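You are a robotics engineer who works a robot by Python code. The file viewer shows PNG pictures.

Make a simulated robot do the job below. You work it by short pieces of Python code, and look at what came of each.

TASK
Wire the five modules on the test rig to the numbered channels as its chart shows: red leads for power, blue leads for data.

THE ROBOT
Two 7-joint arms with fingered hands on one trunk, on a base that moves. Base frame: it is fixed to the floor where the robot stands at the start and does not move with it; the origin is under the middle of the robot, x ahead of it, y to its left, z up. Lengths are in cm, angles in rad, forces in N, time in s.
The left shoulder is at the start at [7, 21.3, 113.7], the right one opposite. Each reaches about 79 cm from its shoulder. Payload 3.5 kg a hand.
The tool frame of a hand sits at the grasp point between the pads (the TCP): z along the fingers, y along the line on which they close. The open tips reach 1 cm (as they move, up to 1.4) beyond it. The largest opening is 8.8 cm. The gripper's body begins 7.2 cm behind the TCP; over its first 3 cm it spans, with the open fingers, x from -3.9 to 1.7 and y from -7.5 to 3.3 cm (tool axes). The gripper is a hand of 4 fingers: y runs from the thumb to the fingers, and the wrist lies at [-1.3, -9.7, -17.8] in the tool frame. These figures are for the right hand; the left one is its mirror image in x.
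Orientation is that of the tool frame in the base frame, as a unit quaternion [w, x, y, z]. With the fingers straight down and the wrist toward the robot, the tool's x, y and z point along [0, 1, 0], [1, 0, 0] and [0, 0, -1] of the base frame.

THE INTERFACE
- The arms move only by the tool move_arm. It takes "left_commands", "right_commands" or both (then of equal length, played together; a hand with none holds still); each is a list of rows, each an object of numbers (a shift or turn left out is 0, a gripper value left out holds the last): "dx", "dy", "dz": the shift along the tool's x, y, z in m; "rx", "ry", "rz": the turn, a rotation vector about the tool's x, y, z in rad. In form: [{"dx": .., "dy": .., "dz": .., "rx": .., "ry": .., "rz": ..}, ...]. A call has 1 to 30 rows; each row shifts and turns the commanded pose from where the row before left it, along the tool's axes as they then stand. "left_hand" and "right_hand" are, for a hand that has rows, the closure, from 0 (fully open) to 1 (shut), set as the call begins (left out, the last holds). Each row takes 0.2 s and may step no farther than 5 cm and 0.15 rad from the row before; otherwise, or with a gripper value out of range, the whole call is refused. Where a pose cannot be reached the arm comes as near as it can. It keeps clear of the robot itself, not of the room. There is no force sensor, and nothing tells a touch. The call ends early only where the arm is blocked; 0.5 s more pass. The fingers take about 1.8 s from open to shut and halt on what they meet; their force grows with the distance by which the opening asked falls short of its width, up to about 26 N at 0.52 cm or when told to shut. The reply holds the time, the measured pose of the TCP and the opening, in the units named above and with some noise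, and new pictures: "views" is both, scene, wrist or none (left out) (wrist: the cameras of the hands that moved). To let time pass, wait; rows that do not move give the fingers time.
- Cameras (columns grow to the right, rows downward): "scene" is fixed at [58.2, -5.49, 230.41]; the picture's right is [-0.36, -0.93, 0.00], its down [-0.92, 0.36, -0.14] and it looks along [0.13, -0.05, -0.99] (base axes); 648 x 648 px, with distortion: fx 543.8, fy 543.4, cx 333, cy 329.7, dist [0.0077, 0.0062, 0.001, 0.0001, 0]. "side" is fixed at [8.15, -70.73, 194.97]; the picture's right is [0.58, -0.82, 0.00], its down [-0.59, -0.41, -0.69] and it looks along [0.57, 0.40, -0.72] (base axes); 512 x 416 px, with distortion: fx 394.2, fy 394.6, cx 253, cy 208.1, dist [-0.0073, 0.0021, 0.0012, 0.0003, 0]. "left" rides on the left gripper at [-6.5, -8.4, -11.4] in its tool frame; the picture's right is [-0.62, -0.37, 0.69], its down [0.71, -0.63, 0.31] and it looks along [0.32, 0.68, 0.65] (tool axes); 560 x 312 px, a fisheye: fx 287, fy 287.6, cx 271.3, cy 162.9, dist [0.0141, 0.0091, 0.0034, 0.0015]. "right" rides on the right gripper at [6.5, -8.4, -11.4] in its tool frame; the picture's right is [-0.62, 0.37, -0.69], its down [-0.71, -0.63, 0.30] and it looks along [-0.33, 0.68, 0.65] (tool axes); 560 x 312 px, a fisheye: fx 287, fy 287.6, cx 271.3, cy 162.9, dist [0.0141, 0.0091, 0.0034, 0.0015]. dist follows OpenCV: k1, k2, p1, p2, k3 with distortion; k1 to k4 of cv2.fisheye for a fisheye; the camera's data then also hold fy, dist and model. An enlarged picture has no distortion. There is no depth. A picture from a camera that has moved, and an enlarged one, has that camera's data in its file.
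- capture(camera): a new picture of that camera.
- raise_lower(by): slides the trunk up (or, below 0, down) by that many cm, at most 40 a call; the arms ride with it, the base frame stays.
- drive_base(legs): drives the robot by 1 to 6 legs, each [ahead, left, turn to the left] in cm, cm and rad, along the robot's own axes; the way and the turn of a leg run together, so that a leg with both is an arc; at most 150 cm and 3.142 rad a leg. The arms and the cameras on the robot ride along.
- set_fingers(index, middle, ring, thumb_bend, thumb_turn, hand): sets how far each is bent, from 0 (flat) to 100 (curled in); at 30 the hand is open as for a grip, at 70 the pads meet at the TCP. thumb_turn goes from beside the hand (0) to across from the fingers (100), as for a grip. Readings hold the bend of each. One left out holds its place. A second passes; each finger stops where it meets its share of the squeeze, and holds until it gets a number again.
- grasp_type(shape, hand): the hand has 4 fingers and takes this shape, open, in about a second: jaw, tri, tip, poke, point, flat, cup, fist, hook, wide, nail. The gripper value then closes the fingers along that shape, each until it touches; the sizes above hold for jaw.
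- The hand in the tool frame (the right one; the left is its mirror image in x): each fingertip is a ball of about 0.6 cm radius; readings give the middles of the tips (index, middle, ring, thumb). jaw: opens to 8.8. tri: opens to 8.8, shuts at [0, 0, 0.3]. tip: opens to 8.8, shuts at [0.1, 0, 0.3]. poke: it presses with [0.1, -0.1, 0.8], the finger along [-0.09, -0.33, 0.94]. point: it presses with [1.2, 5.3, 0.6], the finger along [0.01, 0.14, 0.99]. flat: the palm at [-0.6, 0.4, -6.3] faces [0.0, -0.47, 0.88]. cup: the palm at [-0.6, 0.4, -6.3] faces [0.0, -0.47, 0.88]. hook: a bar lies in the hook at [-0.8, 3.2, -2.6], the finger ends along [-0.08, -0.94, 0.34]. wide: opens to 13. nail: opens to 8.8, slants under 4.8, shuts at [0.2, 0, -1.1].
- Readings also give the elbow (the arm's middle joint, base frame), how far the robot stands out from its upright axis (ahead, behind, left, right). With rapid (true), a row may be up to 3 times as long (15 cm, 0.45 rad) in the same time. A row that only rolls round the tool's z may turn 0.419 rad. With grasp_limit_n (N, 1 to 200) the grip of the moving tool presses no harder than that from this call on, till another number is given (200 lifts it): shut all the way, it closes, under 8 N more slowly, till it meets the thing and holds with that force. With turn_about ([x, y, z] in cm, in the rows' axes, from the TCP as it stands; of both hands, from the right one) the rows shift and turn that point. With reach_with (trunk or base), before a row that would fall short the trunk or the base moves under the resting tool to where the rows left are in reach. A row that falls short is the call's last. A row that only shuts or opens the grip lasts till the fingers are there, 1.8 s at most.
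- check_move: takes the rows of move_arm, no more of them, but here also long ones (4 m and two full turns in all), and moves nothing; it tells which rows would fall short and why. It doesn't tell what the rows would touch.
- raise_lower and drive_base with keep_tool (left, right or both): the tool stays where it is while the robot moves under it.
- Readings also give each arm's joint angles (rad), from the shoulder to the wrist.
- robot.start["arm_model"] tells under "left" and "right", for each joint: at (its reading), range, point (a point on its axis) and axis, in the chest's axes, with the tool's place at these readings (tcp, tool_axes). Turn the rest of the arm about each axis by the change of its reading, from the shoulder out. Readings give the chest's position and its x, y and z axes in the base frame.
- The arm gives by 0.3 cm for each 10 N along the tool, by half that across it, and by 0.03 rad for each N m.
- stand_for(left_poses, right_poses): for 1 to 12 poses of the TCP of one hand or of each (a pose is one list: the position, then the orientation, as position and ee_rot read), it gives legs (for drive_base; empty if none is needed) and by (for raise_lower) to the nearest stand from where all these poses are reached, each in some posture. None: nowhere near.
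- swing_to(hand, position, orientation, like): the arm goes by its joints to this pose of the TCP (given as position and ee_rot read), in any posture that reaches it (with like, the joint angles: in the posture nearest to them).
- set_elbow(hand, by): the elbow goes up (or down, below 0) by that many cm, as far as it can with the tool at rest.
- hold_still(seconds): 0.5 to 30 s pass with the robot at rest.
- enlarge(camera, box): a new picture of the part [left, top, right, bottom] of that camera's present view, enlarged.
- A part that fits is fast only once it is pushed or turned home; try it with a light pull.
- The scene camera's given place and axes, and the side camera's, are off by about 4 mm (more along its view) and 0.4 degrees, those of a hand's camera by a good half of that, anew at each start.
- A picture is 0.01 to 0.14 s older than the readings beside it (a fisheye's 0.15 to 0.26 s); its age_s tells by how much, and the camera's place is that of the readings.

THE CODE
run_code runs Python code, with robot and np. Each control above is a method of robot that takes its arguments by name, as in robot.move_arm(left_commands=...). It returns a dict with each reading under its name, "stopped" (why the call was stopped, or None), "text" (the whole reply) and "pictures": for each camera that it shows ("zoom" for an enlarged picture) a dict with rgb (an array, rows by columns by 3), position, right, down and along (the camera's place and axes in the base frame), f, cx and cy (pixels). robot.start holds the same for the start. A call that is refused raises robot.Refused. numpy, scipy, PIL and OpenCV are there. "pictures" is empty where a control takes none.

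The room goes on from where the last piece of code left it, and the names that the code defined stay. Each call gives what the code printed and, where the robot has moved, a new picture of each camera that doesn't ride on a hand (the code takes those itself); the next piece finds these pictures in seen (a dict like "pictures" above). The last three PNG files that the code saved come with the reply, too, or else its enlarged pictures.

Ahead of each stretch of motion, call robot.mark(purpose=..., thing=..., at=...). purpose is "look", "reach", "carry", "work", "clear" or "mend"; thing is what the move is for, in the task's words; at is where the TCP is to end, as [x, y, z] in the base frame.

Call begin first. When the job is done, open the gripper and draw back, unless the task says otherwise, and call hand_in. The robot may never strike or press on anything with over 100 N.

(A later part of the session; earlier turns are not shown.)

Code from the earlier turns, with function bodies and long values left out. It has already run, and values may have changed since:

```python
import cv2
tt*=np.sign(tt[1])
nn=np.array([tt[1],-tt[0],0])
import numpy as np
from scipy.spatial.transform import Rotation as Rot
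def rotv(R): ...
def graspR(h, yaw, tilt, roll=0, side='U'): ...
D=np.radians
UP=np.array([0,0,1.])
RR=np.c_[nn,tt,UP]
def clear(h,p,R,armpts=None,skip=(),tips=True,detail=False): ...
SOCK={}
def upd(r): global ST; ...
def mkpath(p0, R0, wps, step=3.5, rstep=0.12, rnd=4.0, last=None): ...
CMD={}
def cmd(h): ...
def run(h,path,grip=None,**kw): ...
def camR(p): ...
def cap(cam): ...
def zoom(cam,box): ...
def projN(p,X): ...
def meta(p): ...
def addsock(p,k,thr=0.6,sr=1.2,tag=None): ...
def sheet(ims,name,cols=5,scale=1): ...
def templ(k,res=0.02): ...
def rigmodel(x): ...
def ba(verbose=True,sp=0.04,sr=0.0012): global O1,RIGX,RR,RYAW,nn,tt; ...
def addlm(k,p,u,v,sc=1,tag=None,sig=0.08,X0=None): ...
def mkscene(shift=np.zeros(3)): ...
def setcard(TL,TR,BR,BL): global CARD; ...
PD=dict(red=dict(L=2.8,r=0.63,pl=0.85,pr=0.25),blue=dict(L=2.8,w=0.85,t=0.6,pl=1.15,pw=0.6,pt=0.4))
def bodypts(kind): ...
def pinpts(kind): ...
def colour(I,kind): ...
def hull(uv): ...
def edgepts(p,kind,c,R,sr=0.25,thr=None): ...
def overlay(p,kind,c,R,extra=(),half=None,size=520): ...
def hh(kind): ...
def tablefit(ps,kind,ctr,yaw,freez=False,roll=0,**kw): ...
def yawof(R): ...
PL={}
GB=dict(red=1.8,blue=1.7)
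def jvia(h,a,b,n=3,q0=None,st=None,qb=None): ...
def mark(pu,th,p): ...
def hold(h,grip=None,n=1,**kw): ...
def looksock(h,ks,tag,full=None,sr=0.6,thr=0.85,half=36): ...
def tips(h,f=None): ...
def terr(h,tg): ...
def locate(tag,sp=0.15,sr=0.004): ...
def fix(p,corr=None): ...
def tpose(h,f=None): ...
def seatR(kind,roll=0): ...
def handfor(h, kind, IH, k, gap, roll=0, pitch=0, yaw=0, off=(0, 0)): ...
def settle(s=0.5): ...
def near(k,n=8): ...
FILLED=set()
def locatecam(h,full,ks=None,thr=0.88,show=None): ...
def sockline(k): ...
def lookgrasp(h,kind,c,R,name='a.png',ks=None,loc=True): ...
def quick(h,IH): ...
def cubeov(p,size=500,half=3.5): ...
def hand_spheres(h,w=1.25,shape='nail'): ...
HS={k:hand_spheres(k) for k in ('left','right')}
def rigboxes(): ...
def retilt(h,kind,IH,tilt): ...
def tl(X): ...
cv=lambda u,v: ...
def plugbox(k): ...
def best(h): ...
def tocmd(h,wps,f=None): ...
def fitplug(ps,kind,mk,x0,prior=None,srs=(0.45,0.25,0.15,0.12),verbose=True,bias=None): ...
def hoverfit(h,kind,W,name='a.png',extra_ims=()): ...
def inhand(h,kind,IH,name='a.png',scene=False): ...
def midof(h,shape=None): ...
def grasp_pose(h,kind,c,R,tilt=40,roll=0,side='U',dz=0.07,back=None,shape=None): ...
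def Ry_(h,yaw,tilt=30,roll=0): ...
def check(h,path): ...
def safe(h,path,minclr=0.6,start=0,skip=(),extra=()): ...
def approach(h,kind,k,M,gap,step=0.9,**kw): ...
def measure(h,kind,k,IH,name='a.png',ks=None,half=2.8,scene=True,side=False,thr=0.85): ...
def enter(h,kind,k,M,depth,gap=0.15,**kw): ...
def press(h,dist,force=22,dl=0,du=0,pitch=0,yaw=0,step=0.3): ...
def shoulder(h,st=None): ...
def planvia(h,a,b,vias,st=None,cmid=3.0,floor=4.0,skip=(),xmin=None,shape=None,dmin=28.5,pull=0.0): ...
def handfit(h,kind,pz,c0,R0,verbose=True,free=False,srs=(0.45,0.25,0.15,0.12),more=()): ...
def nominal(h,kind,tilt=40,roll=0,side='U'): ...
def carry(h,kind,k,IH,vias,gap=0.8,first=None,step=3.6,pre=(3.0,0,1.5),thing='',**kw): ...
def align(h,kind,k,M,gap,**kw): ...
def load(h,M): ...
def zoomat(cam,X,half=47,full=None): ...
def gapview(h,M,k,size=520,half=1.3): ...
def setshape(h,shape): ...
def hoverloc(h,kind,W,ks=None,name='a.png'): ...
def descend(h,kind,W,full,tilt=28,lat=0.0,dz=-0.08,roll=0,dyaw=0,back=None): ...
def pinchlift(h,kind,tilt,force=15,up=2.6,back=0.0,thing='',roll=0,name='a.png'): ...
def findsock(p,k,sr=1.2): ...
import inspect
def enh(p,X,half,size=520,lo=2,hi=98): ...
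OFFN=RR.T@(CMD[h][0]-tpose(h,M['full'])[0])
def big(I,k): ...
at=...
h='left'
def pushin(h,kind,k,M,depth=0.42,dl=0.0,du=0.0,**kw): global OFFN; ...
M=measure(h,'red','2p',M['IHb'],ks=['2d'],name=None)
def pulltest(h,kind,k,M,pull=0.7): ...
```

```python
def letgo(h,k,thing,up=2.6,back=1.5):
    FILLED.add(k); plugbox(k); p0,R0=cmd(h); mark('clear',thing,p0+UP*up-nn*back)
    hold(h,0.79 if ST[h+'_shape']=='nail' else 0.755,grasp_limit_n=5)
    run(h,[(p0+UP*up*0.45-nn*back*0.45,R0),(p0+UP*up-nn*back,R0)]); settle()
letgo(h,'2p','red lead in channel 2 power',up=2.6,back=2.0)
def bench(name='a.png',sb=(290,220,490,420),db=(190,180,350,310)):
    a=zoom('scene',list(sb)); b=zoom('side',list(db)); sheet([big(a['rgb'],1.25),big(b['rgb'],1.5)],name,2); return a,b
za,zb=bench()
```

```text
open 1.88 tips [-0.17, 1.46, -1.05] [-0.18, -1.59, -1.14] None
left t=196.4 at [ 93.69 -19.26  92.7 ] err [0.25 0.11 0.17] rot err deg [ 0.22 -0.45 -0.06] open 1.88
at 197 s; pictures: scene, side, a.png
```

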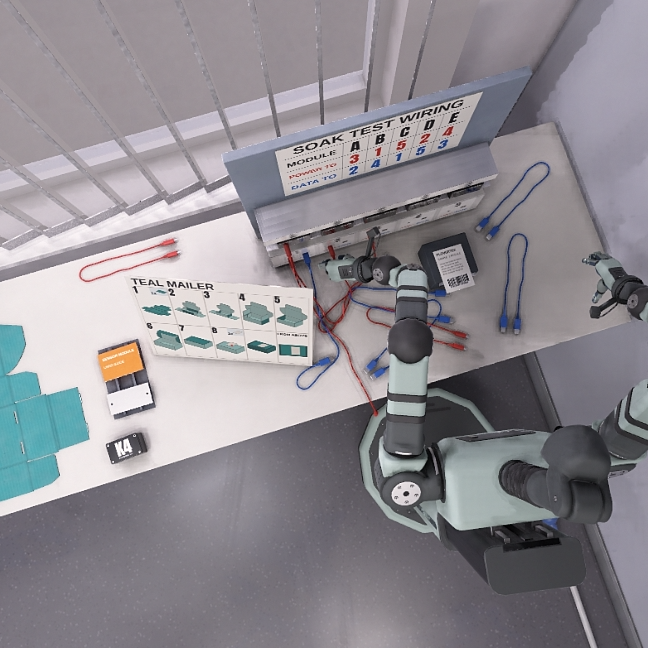

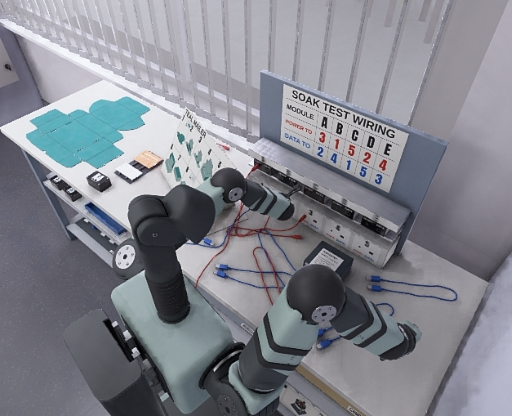

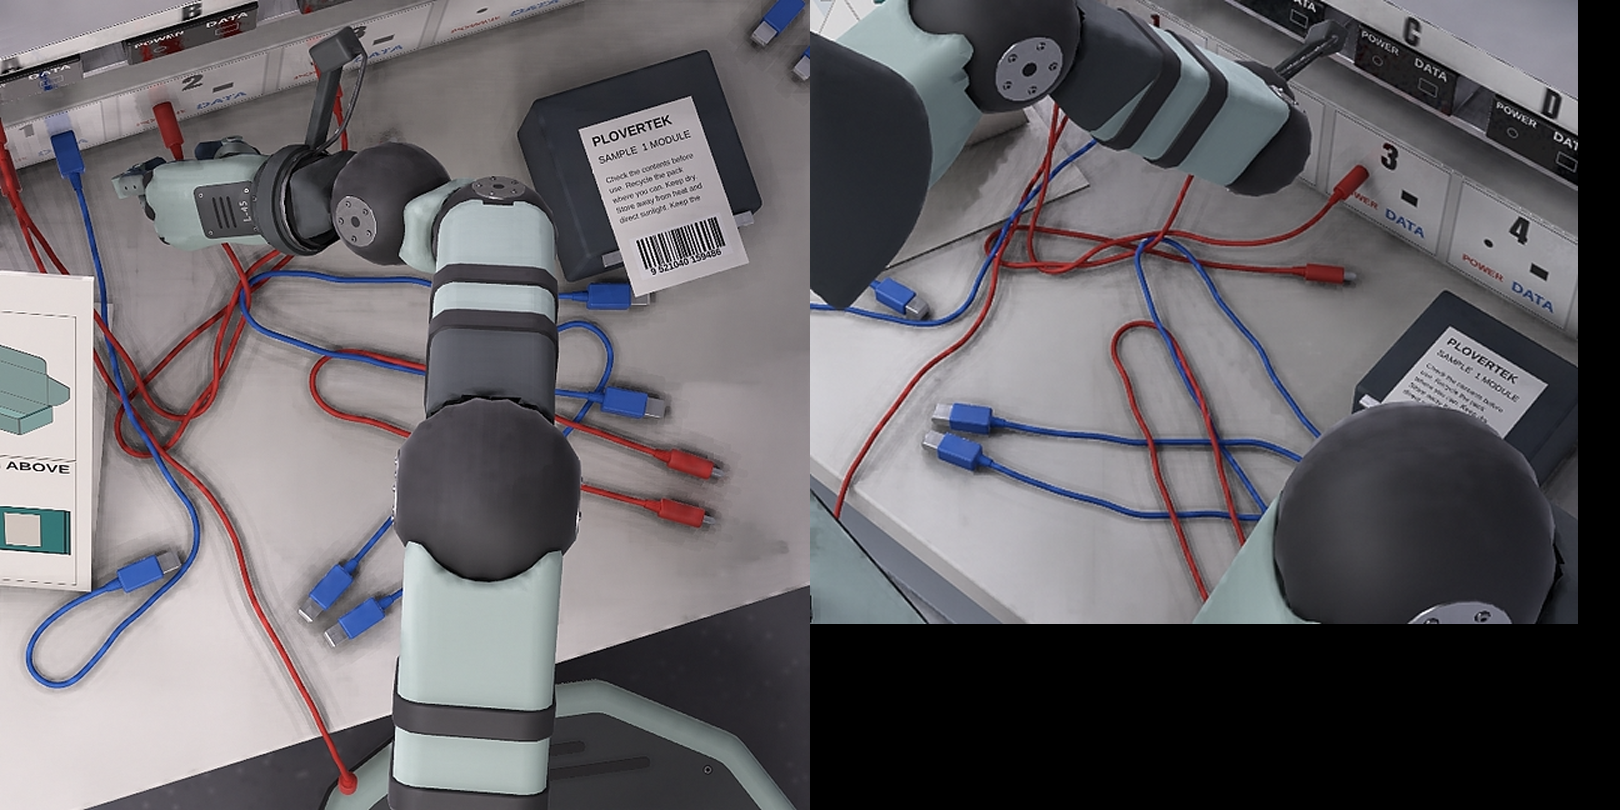

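```python
SC=cap('scene'); s_=lambda u,v:(290+u/4.05,220+v/4.05)
for k,uv,yw in [('b1a',(608,296),-113),('b1b',(624,403),-120),('b2a',(333,585),122),('b2b',(360,617),105),('b3b',(141,574),-85)]:
    c=at(SC,s_(*uv)); ps=[zoomat('scene',c,54)]+([zoomat('side',c,43)] if k[:2] in('b2','b3') else [])
    PL[k]=tablefit(ps,'blue',c,D(yw)); 
for k,uv,yw in [('r3a',(688,464),-128),('r3b',(682,512),-123)]:
    c=at(SC,s_(*uv)); PL[k]=tablefit([zoomat('scene',c,54)],'red',c,D(yw))
for hh in('left','right'):
    for k in ['2d','3d']:
        for tilt in (40,33):
            IHn=(midof(hh,'tip')+graspR(hh,0,D(tilt)).T[:,0]*GB['blue'],graspR(hh,0,D(tilt)).T)
            HS[hh]=hand_spheres(hh,1.4,'tip'); print(hh,k,tilt,clear(hh,*handfor(hh,'blue',IHn,k,-1.3),detail=True))
for k in('b1a','b1b','b2a','b2b'):
    g,G=grasp_pose('left','blue',*PL[k],tilt=40,dz=0.08,shape='tip'); print(k,clear('left',g,G,detail=True,tips=False),check('left',[(g,G)])[:300])
HS['left']=hand_spheres('left',1.4,'nail'); HS['right']=hand_spheres('right',1.4,ST['right_shape'])
```

```text
fit n [81] med|r| 0.016 inl 0.86
blue centre [ 75.92 -43.09  86.72] yaw -111.5 pitch 0.0
fit n [82] med|r| 0.012 inl 0.96
blue centre [ 68.99 -41.24  86.72] yaw -123.1 pitch 0.0
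fit n [78, 82] med|r| 0.016 inl 0.88
blue centre [ 64.79 -18.64  86.72] yaw 115.7 pitch 0.0
fit n [78, 82] med|r| 0.010 inl 0.88
blue centre [ 62.2  -19.71  86.72] yaw 101.7 pitch 0.0
fit n [79, 64] med|r| 0.012 inl 0.92
blue centre [70.2  -7.4  86.72] yaw -88.5 pitch 0.0
fit n [74] med|r| 0.015 inl 1.00
red centre [ 63.62 -43.64  86.78] yaw -129.8 pitch -0.0
fit n [74] med|r| 0.012 inl 1.00
red centre [ 60.87 -41.8   86.78] yaw -126.9 pitch -0.0
left 2d 40 {'table': 4.4, 'rig': 1.4, 'rigtop': 4.2, 'mod1': 5.8, 'mod2': 3.7, 'plug3p': 3.0, 'plug2p': 0.5}
left 2d 33 {'table': 4.4, 'rig': 1.4, 'rigtop': 2.4, 'mod1': 5.1, 'mod2': 2.0, 'plug3p': 3.1, 'plug2p': 0.6}
left 3d 40 {'table': 4.4, 'rig': 1.4, 'printer': 2.9, 'label': 3.8, 'rigtop': 4.2, 'mod2': 5.8, 'mod3': 3.7, 'plug3p': 0.5}
left 3d 33 {'table': 4.4, 'rig': 1.4, 'printer': 3.8, 'label': 4.6, 'rigtop': 2.4, 'mod2': 5.1, 'mod3': 2.0, 'plug3p': 0.6}
right 2d 40 {'table': 4.4, 'rig': 1.4, 'card': 2.0, 'rigtop': 4.2, 'mod0': 3.7, 'mod1': 4.6, 'plug3p': 2.8, 'plugAp': 4.6, 'plug2p': 0.6}
right 2d 33 {'table': 4.4, 'rig': 1.4, 'card': 2.4, 'rigtop': 2.4, 'mod0': 2.0, 'mod1': 3.2, 'mod2': 6.0, 'plug3p': 2.9, 'plugAp': 4.5, 'plug2p': 0.6}
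right 3d 40 {'table': 4.4, 'rig': 1.4, 'printer': 4.7, 'rigtop': 4.2, 'mod1': 3.7, 'mod2': 4.6, 'plug3p': 0.6}
right 3d 33 {'table': 4.4, 'rig': 1.4, 'printer': 4.8, 'rigtop': 2.4, 'mod1': 2.0, 'mod2': 3.2, 'mod3': 6.0, 'plug3p': 0.6}
b1a {'table': 1.0, 'printer': -2.0, 'label': 2.3} every row is in reach
b1b {'table': 1.0, 'printer': 3.6, 'label': 3.1} every row is in reach
b2a {'table': 1.0} left hand would fall short: row 1 (row 1: joint 5, 7 at its end (1 is at the shoulder); short by 1.9 cm and 0.14 rad; another posture of the arm reaches the last pose; with reach_with the robot looks for a place from which the rows are in reach)
b2b {'table': 1.0} left hand would fall short: row 1 (row 1: joint 5, 7 at its end (1 is at the shoulder); short by 3.1 cm and 0.175 rad; another posture of the arm reaches the last pose; with reach_with the robot looks for a place from which the rows are in reach)
at 197 s; pictures: scene, side, 795_zoom.png, 797_zoom.png, 799_zoom.png
```

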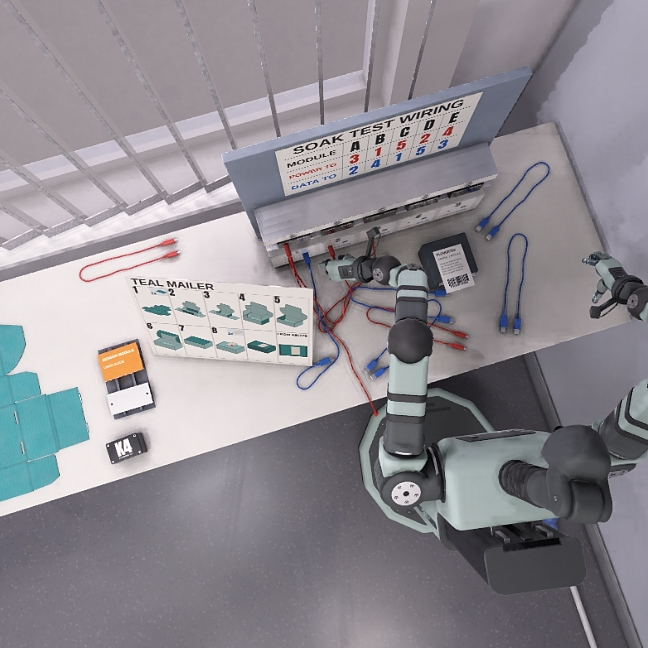

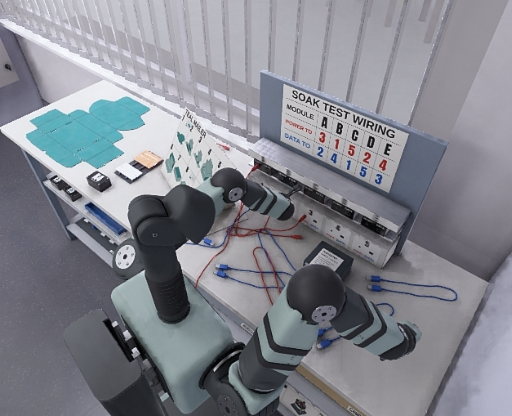

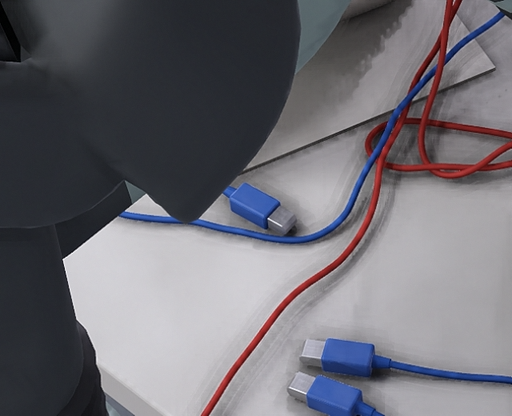

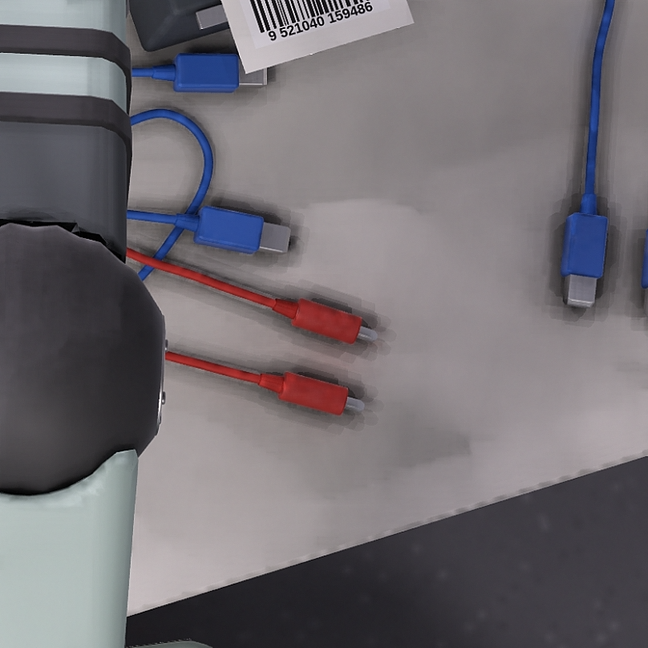

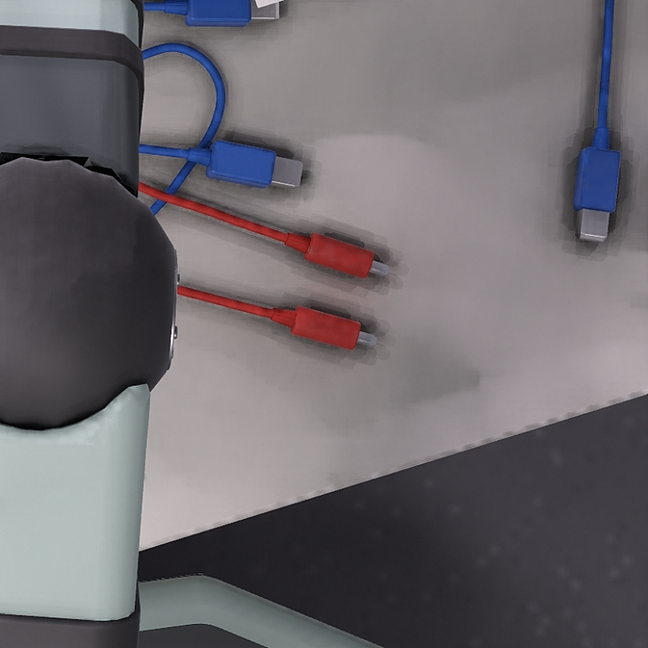

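```python
h='left'; W=PL['b1b']; g,G=grasp_pose(h,'blue',*W,tilt=40,dz=0.08,shape='tip'); hov=(g+UP*2.6,G)
a=best(h); mid=(np.array([78,-33.,95.5]),Ry_(h,-70,36,0))
V=planvia(h,a,mid,[(a[0]-nn*5+UP*2.5-tt*2,Ry_(h,-20,31,0))])
path1=mkpath(*cmd(h),tocmd(h,V+[mid]),step=3.8,rstep=0.13,rnd=3); path2=mkpath(*path1[-1],tocmd(h,[(g+UP*5+tt*1.5,Ry_(h,-115,40,0)),hov]),step=3.0,rstep=0.13,rnd=3)
safe(h,path1+path2,minclr=0.6,start=1,extra=tocmd(h,[(g,G)]))
HS[h]=hand_spheres(h,8.8,'tip'); print('open hand at mid',clear(h,*mid,detail=True)); HS[h]=hand_spheres(h,1.4,'nail')
```

```text
plan: len 34 min clr-need 1.4 wrist dist 29.1..45.8
[array([ 89.85, -22.23,  93.5 ])]
left 19 rows; worst clr (1.59, 'label', 18) min margin 0.18 max err 0.00 q [ 1.73  0.81  1.02  2.14  0.22  0.26 -0.58] elbow [ 65.32   0.93 115.96]
every row is in reach
open hand at mid {}
at 197 s; pictures: scene, side
```

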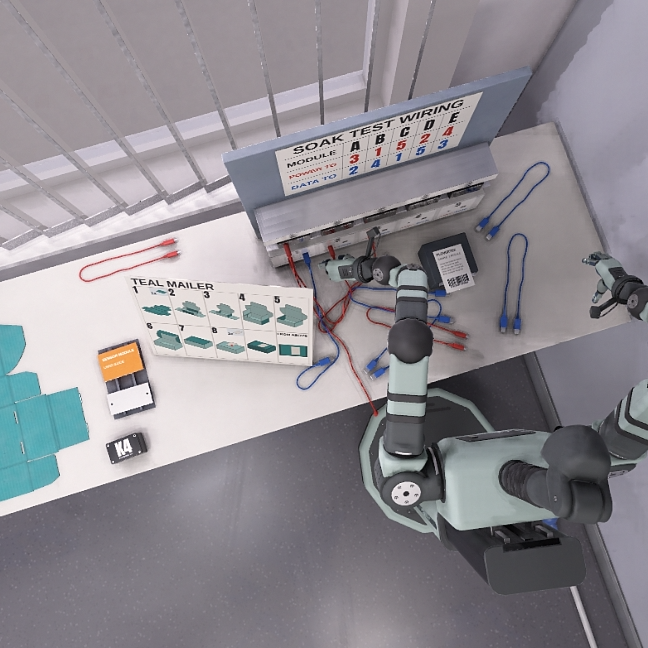

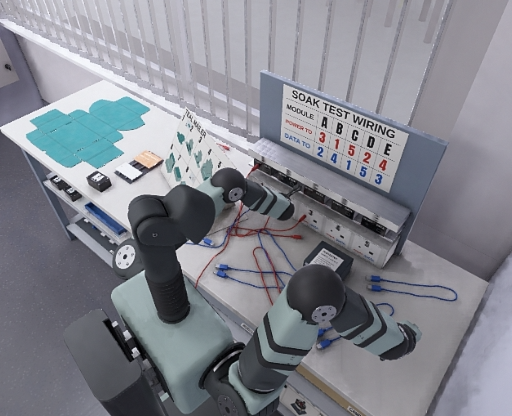

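```python
mark('reach','blue lead, first plug',g); run(h,path1); setshape(h,'tip')
path2=mkpath(*cmd(h),tocmd(h,[(g+UP*5+tt*1.5,Ry_(h,-115,40,0)),hov]),step=2.2,rstep=0.11,rnd=3)
safe(h,path2,minclr=0.6,extra=tocmd(h,[(g,G)])); run(h,path2,grip=0.745); settle()
W,full=hoverfit(h,'blue',W)
```

```text
left t=199.5 at [ 78.03 -33.16  95.25] err [ 0.25 -0.04 -0.1 ] rot err deg [-0.02 -0.22  0.11] open 1.88
left 10 rows; worst clr (1.95, 'label', 9) min margin 0.18 max err 0.00 q [ 1.84  0.77  0.89  2.15  0.15  0.25 -0.54] elbow [ 65.48   0.08 118.  ]
every row is in reach
left t=202.8 at [ 69.23 -40.56  89.59] err [ 0.08 -0.02 -0.07] rot err deg [ 0.3  -0.19 -0.32] open 2.22
fit n [59] med|r| 0.004 inl 0.93
camera shift [-0.22 -0.07 -0.  ] prior [-0.09  0.02 -0.06] dyaw -0.2 tips in plug frame [array([-1.68,  1.55,  2.71]), array([-1.76, -1.95,  2.72])]
at 203 s; pictures: scene, side, a.png
```

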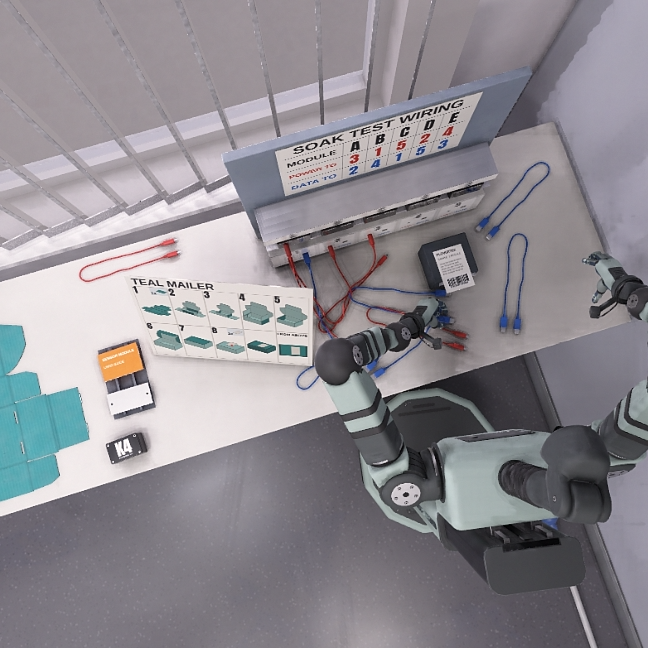

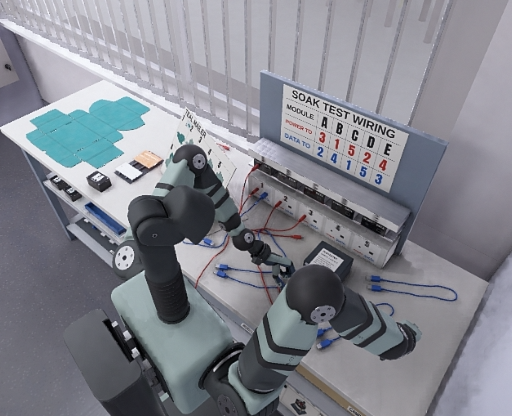

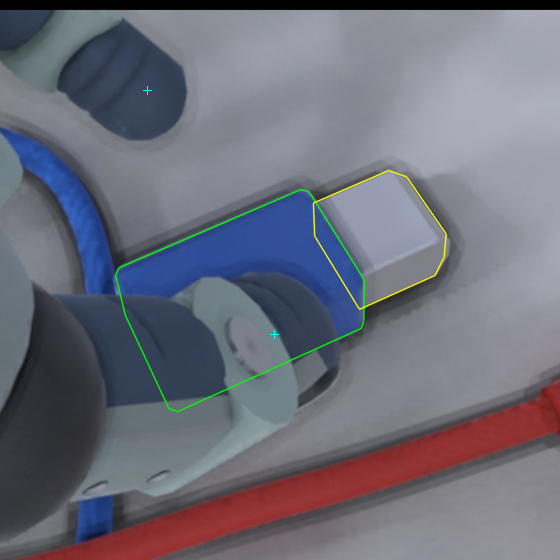

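```python
g,G=descend(h,'blue',W,full,tilt=40,lat=0.0,dz=0.08,back=1.92)
IH=pinchlift(h,'blue',40,force=15,up=2.8,thing='blue lead, first plug')
```

```text
clr {'table': 1.0, 'printer': 3.6, 'label': 3.0}
left t=204.7 at [ 69.57 -40.4   87.07] err [0.21 0.08 0.11] rot err deg [-0.07 -0.14 -0.31] open 2.23
open 0.84 tips [0.01, 1.07, 0.39] [-0.1, -1.45, 0.31] None
left t=207.8 at [ 69.47 -40.46  89.64] err [ 0.11  0.02 -0.12] rot err deg [-0.07 -0.14 -0.31] open 0.71
fit n [55] med|r| 0.006 inl 1.00
in hand: pinch at [-1.56 -0.02  0.06] tilt 39.2 yaw -1.0 roll 0.5 bias -0.002
at 209 s; pictures: scene, side, a.png
```

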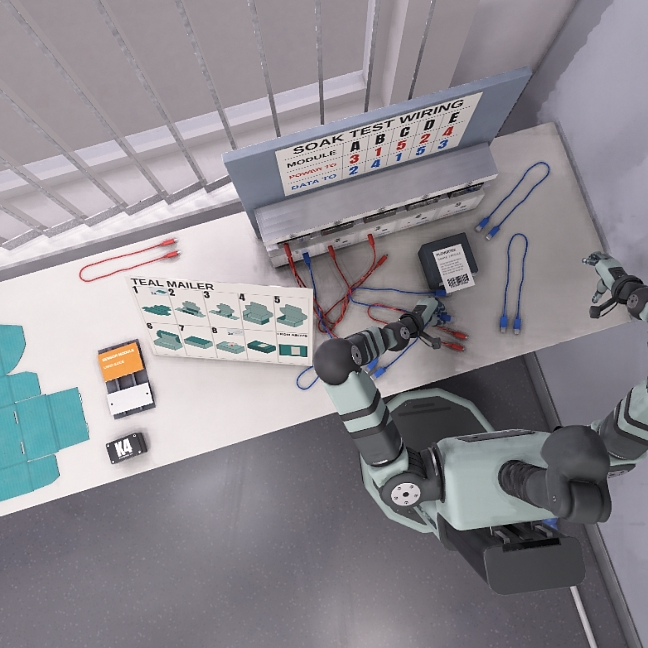

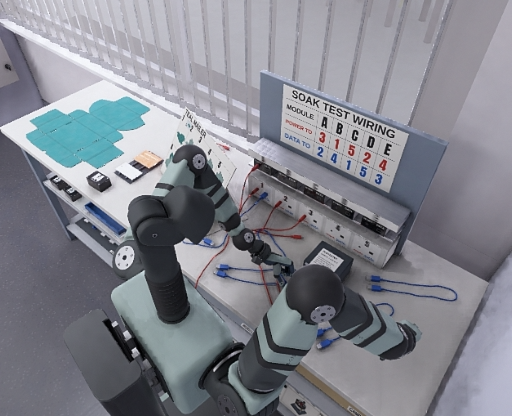

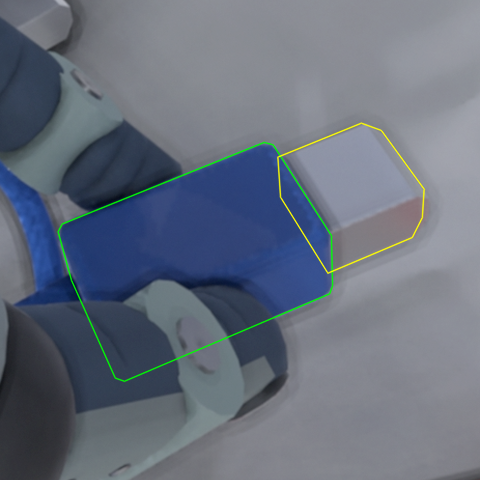

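```python
carry(h,'blue','2d',IH,[(np.array([74.5,-36,93.5]),Ry_(h,-90,39,0)),(np.array([84,-28.5,95.0]),Ry_(h,-38,39,0))],gap=0.9,pre=(2.6,-0.3,1.3),thing='blue lead to channel 2 data',step=3.2)
M=measure(h,'blue','2d',IH,ks=['2d','3d','Bd'])
```

```text
seated clr {'table': 4.4, 'rig': 1.0, 'rigtop': 3.4, 'mod1': 5.4, 'mod2': 2.9, 'plug3p': 3.2, 'plug2p': 0.5}
plan: len 48 min clr-need -0.0 wrist dist 31.8..44.4
[array([ 76.07, -36.94,  91.16]), array([ 86.49, -28.39,  91.84])]
left 20 rows; worst clr (1.52, 'plug2p', 19) min margin 0.24 max err 0.00 q [ 2.   -0.16  0.37  1.34  1.15 -0.11  1.75] elbow [ 64.46 -24.86 123.36]
every row is in reach
left t=213.2 at [ 93.51 -23.47  91.4 ] err [ 0.18  0.07 -0.08] rot err deg [ 0.2  -0.21 -0.11] open 0.64
sockets used ['2d'] 55 shift [-0.05 -0.07 -0.07]
wrist tip vs 2d : depth -0.74 left 0.21 up 0.32 | yaw 4.6 pitch 6.5 roll -0.1 | face gap 2.03
fit n [60, 64] med|r| 0.009 inl 0.93
in hand: pinch at [-1.63  0.04  0.04] tilt 30.7 yaw 1.9 roll 6.5 bias 0.000
both  tip vs 2d : depth -0.76 left 0.11 up 0.48 | yaw 2.9 pitch 8.8 roll -6.1 | face gap 2.04
at 214 s; pictures: scene, side, a.png
```

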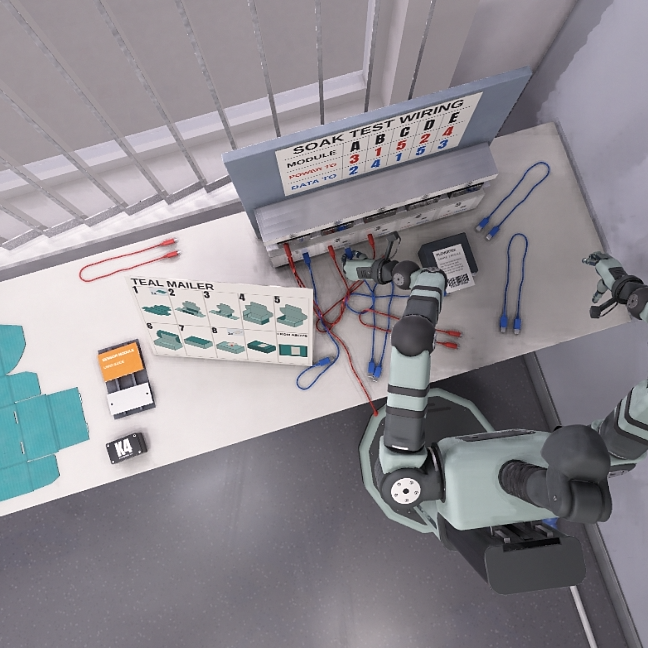

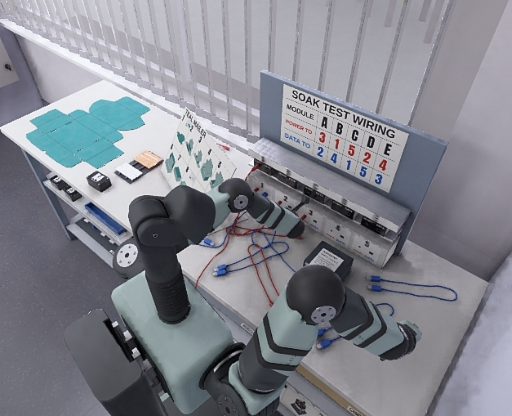

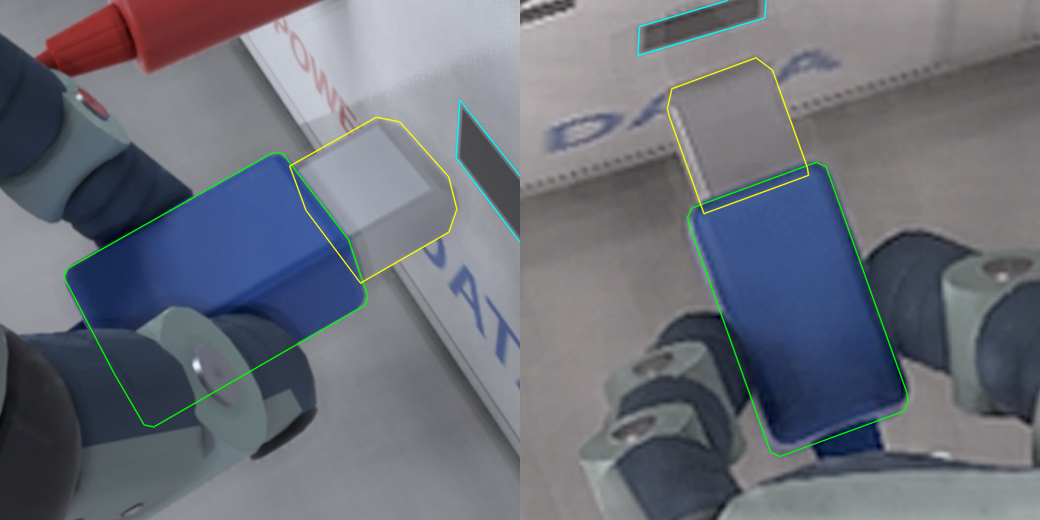

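```python
src=inspect.getsource(handfit).replace("a[2]/(0.2 if free else 0.06)","a[2]/(0.2 if free else ROLLS)"); ROLLS=0.012
import linecache
def redefine(src,name):
    fn='<'+name+str(np.random.randint(1e9))+'>'; linecache.cache[fn]=(len(src),None,src.splitlines(True),fn); exec(compile(src,fn,'exec'),globals())
redefine(src,'handfit')
M=measure(h,'blue','2d',M['IH'],ks=['2d'],half=2.6)
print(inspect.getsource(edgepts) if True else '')
```

```text
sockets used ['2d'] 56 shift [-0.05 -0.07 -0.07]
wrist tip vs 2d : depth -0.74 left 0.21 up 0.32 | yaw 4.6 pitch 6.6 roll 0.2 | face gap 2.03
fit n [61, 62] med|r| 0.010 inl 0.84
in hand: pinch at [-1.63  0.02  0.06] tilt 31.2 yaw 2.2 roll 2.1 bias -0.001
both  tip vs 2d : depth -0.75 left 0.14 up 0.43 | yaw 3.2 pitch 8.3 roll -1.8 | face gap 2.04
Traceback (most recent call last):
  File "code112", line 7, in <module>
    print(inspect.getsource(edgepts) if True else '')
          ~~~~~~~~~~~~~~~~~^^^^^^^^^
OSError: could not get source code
at 214 s; pictures: a.png
```

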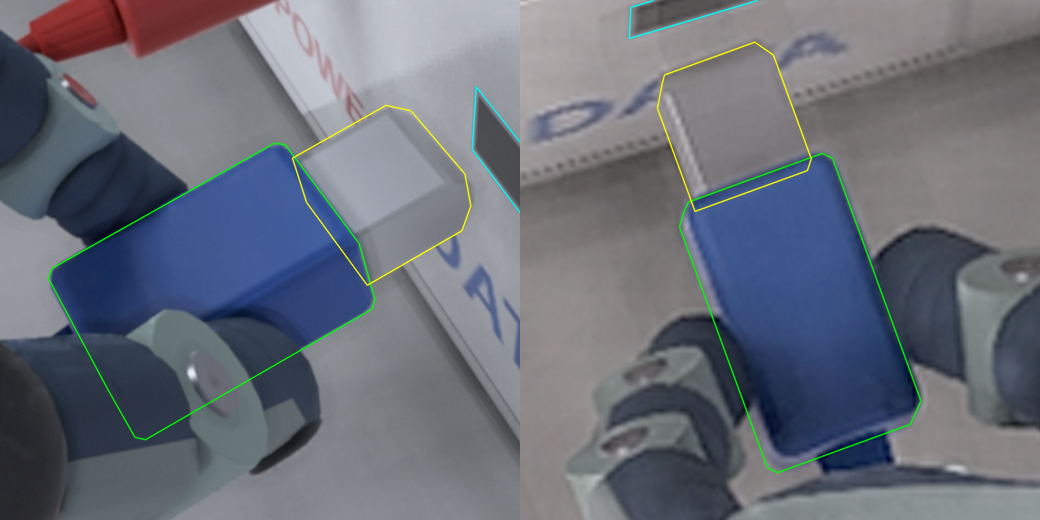

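```python
def mix(M,w=0.5):
    a,b=M['IH'],M['IHb']; R=a[1]@Rot.from_rotvec(w*rotv(a[1].T@b[1])).as_matrix(); M['IHb']=(a[0]*(1-w)+b[0]*w,R); M['eb']=M['e']*(1-w)+M['eb']*w; return M
mix(M,0.45); align(h,'blue','2d',M,0.2)
M=measure(h,'blue','2d',M['IHb'],ks=['2d'],half=2.8)
```

```text
seated clr {'table': 4.4, 'rig': 1.0, 'rigtop': 2.3, 'mod1': 4.8, 'mod2': 1.8, 'plug3p': 3.3, 'plug2p': 0.5}
left t=215.6 at [ 94.08 -23.6   91.59] err [ 0.18 -0.05  0.08] rot err deg [-0.22 -0.44 -0.25] open 0.64
sockets used ['2d'] 57 shift [0.03 0.05 0.04]
wrist tip vs 2d : depth -0.23 left -0.10 up 0.10 | yaw -2.5 pitch 2.1 roll 0.8 | face gap 1.53
fit n [61, 47] med|r| 0.007 inl 0.83
in hand: pinch at [-1.56  0.05  0.02] tilt 28.5 yaw -0.8 roll 1.6 bias -0.004
both  tip vs 2d : depth -0.25 left -0.19 up 0.24 | yaw -3.7 pitch 3.7 roll -0.7 | face gap 1.54
at 217 s; pictures: scene, side, a.png
```

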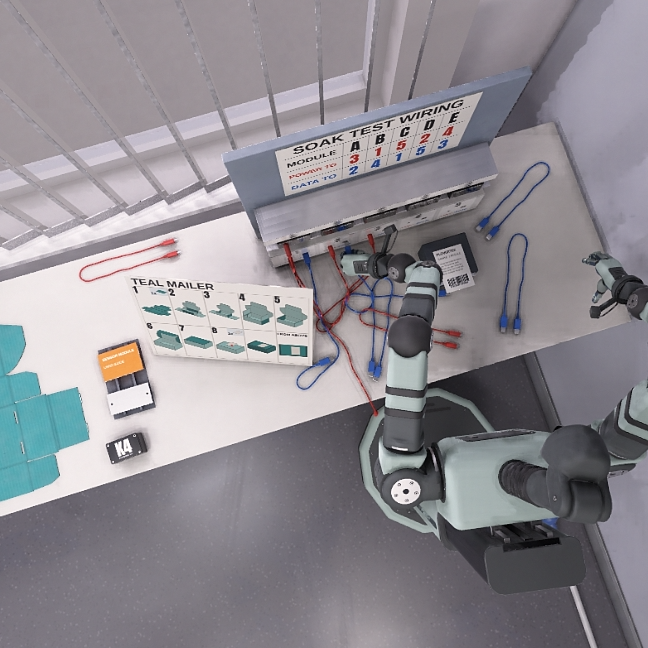

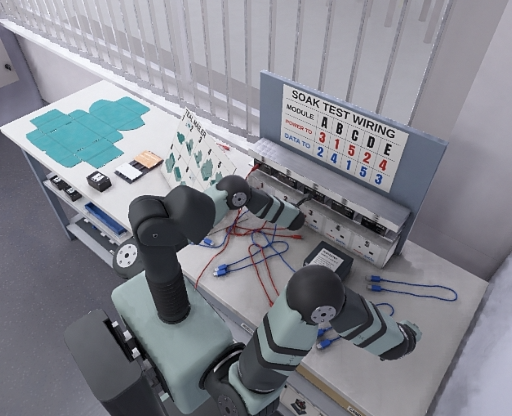

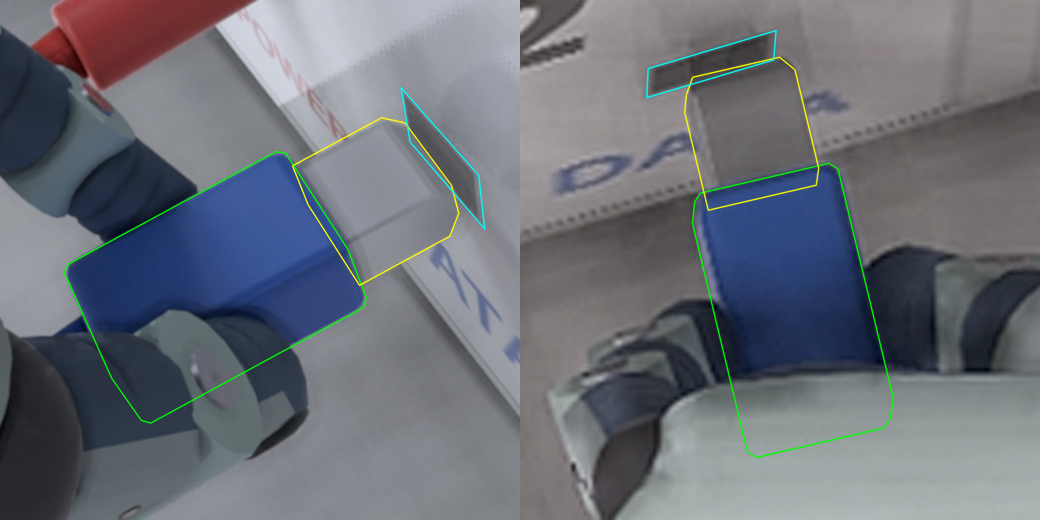

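```python
def wire(p,kind,Ws,X,half=2.0,size=640,k=None):
    I,A=enh(p,X,half,size,lo=0.5,hi=99.5); I=np.ascontiguousarray(I); q=fix(p); P=PD[kind]
    def pl(pts,col):
        u=np.array([A@np.r_[projN(q,x),1] for x in pts]); cv2.polylines(I,[np.round(u*16).astype(np.int32)],False,col,1,cv2.LINE_AA,4)
    for (c,R),col in zip(Ws,[(0,255,0),(255,0,255)]):
        if kind=='blue':
            for x0,x1,w,t in [(-P['L'],0,P['w'],P['t']),(0,P['pl']-0.2,P['pw'],P['pt'])]:
                for sy in(-1,1): pl([c+R@[x0,sy*w,t],c+R@[x0+0.35,sy*w,t]],col); pl([c+R@[x1-0.35,sy*w,t],c+R@[x1,sy*w,t]],col)
    if k: pl(sockline(k),(0,255,255))
    return I
X=SOCK['2d']-nn*1.4+UP*0.4
sheet([wire(M['pz'],'blue',[M['W'],M['Wb']],X,k='2d'),wire(M['scene'],'blue',[M['W'],M['Wb']],X,k='2d')],'a.png',2)
```

```text
at 217 s; pictures: a.png
```

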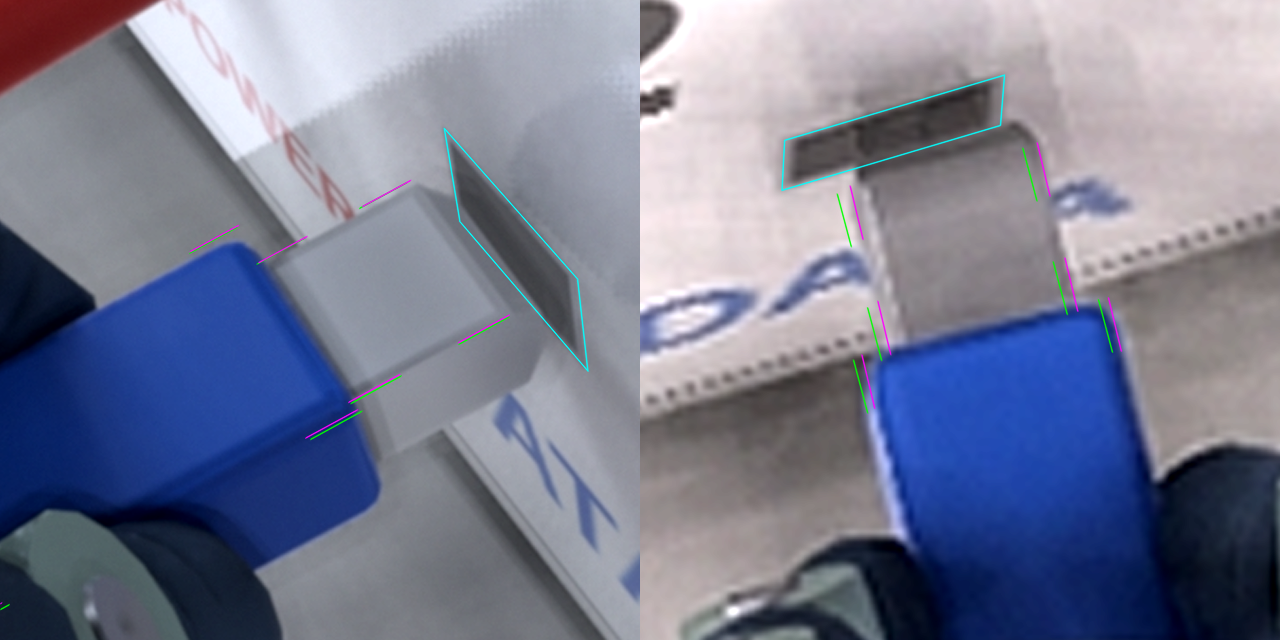

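```python
align(h,'blue','2d',M,0.18,pitch=-1.0,yaw=-0.5)
M=measure(h,'blue','2d',M['IHb'],ks=['2d'],name=None)
sheet([wire(M['pz'],'blue',[M['W'],M['Wb']],X,k='2d',size=520),wire(M['scene'],'blue',[M['W'],M['Wb']],X,k='2d',size=520)],'a.png',2)
```

```text
seated clr {'table': 4.3, 'rig': 1.0, 'rigtop': 1.1, 'mod1': 4.4, 'mod2': 0.6, 'mod3': 5.6, 'plug3p': 3.2, 'plug2p': 0.4}
left t=217.8 at [ 94.11 -23.48  91.38] err [ 0.16  0.06 -0.04] rot err deg [ 0.25 -0.04 -0.05] open 0.79
sockets used [] 
wrist tip vs 2d : depth -0.25 left 0.12 up 0.06 | yaw 2.5 pitch 0.7 roll 1.7 | face gap 1.55
fit n [61, 43] med|r| 0.009 inl 0.74
in hand: pinch at [-1.62 -0.01  0.06] tilt 27.1 yaw 0.9 roll 1.3 bias -0.003
both  tip vs 2d : depth -0.23 left 0.07 up 0.12 | yaw 1.1 pitch 2.2 roll 0.4 | face gap 1.53
at 219 s; pictures: scene, side, a.png
```

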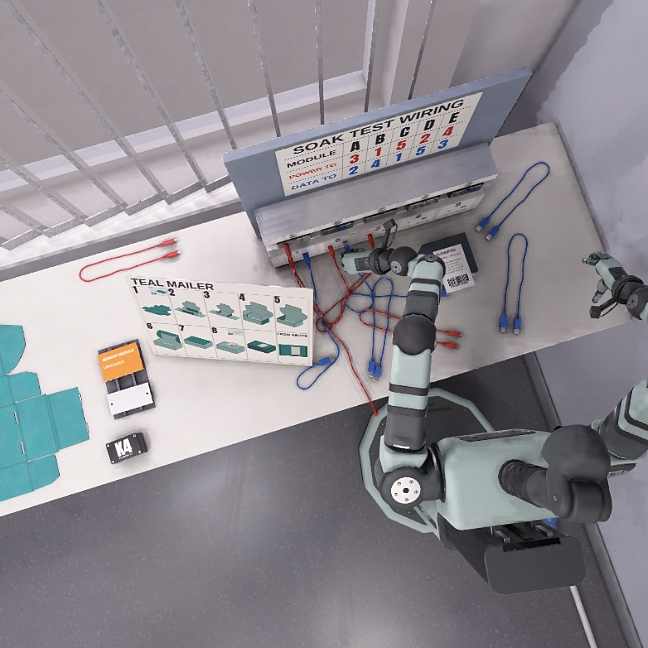

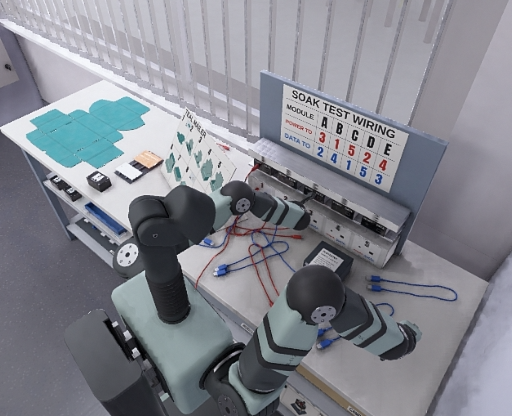

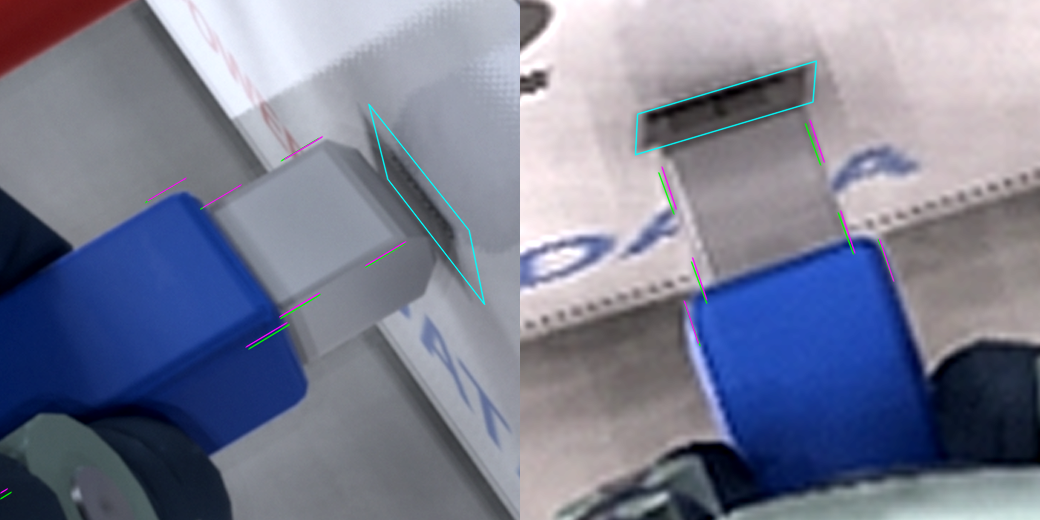

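```python
for k in['2d','3d','3p','2p']:
    try: print(k,findsock(zoomat(h,SOCK[k],70,M['full']),k)[:2],SOCK[k])
    except Exception as e: print(k,e)
M=measure(h,'blue','2d',M['IHb'],ks=['2d'],name=None,thr=0.6)
sheet([wire(M['pz'],'blue',[M['W'],M['Wb']],X,k='2d',size=520),wire(M['scene'],'blue',[M['W'],M['Wb']],X,k='2d',size=520)],'a.png',2)
print(clear(h,tpose(h,M['full'])[0]+nn*1.53,tpose(h,M['full'])[1],detail=True))
```

```text
2d (array([ 97.48, -23.8 ,  90.87]), 0.8364998698234558) [ 97.46 -24.03  91.13]
3d (array([ 96.58, -35.11,  91.61]), 0.996109127998352) [ 96.58 -35.    91.13]
3p (array([ 96.92, -30.75,  91.26]), 0.5665106773376465) [ 96.92 -30.81  91.13]
2p (array([ 97.79, -19.82,  91.18]), 0.5064175128936768) [ 97.79 -19.84  91.13]
sockets used ['2d'] 59 shift [ 0.05 -0.05 -0.02]
wrist tip vs 2d : depth -0.19 left 0.06 up 0.03 | yaw 2.5 pitch 0.7 roll 1.7 | face gap 1.48
fit n [61, 44] med|r| 0.009 inl 0.86
in hand: pinch at [-1.62 -0.05  0.12] tilt 27.5 yaw 1.3 roll 1.4 bias 0.002
both  tip vs 2d : depth -0.16 left 0.07 up 0.02 | yaw 1.5 pitch 1.8 roll 0.3 | face gap 1.46
{'table': 4.4, 'rig': 1.0, 'rigtop': 1.0, 'mod1': 4.3, 'mod2': 0.6, 'mod3': 5.4, 'plug3p': 3.1, 'plug2p': 0.6}
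at 219 s; pictures: a.png
```

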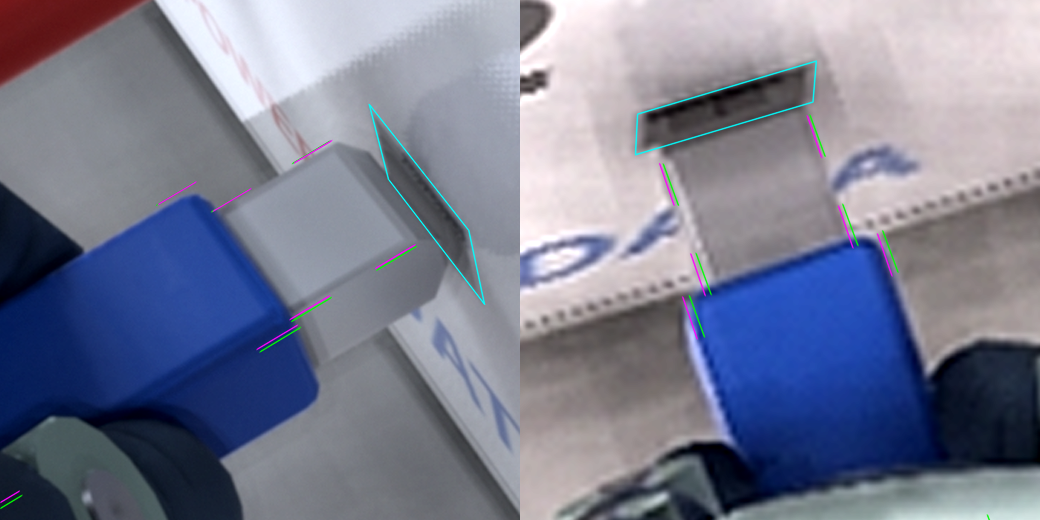

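```python
M=pushin(h,'blue','2d',M,0.55,dl=-0.03,du=0.03,ks=['3d'],thr=0.8)
```

```text
left t=220.1 at [ 94.72 -23.61  91.4 ] err [ 0.06  0.09 -0.03] rot err deg [ 0.02 -0.03 -0.11] open 0.88
sockets used [] 
wrist tip vs 2d : depth 0.43 left 0.10 up -0.07 | yaw 0.6 pitch -2.3 roll 1.9 | face gap 0.87
fit n [60, 41] med|r| 0.015 inl 0.79
in hand: pinch at [-1.59  0.1  -0.14] tilt 30.3 yaw -0.7 roll 0.7 bias -0.011
both  tip vs 2d : depth 0.42 left -0.05 up 0.15 | yaw -0.5 pitch -1.1 roll 1.1 | face gap 0.88
load [ 0.1 -0.2 -0. ]
at 221 s; pictures: scene, side, a.png
```

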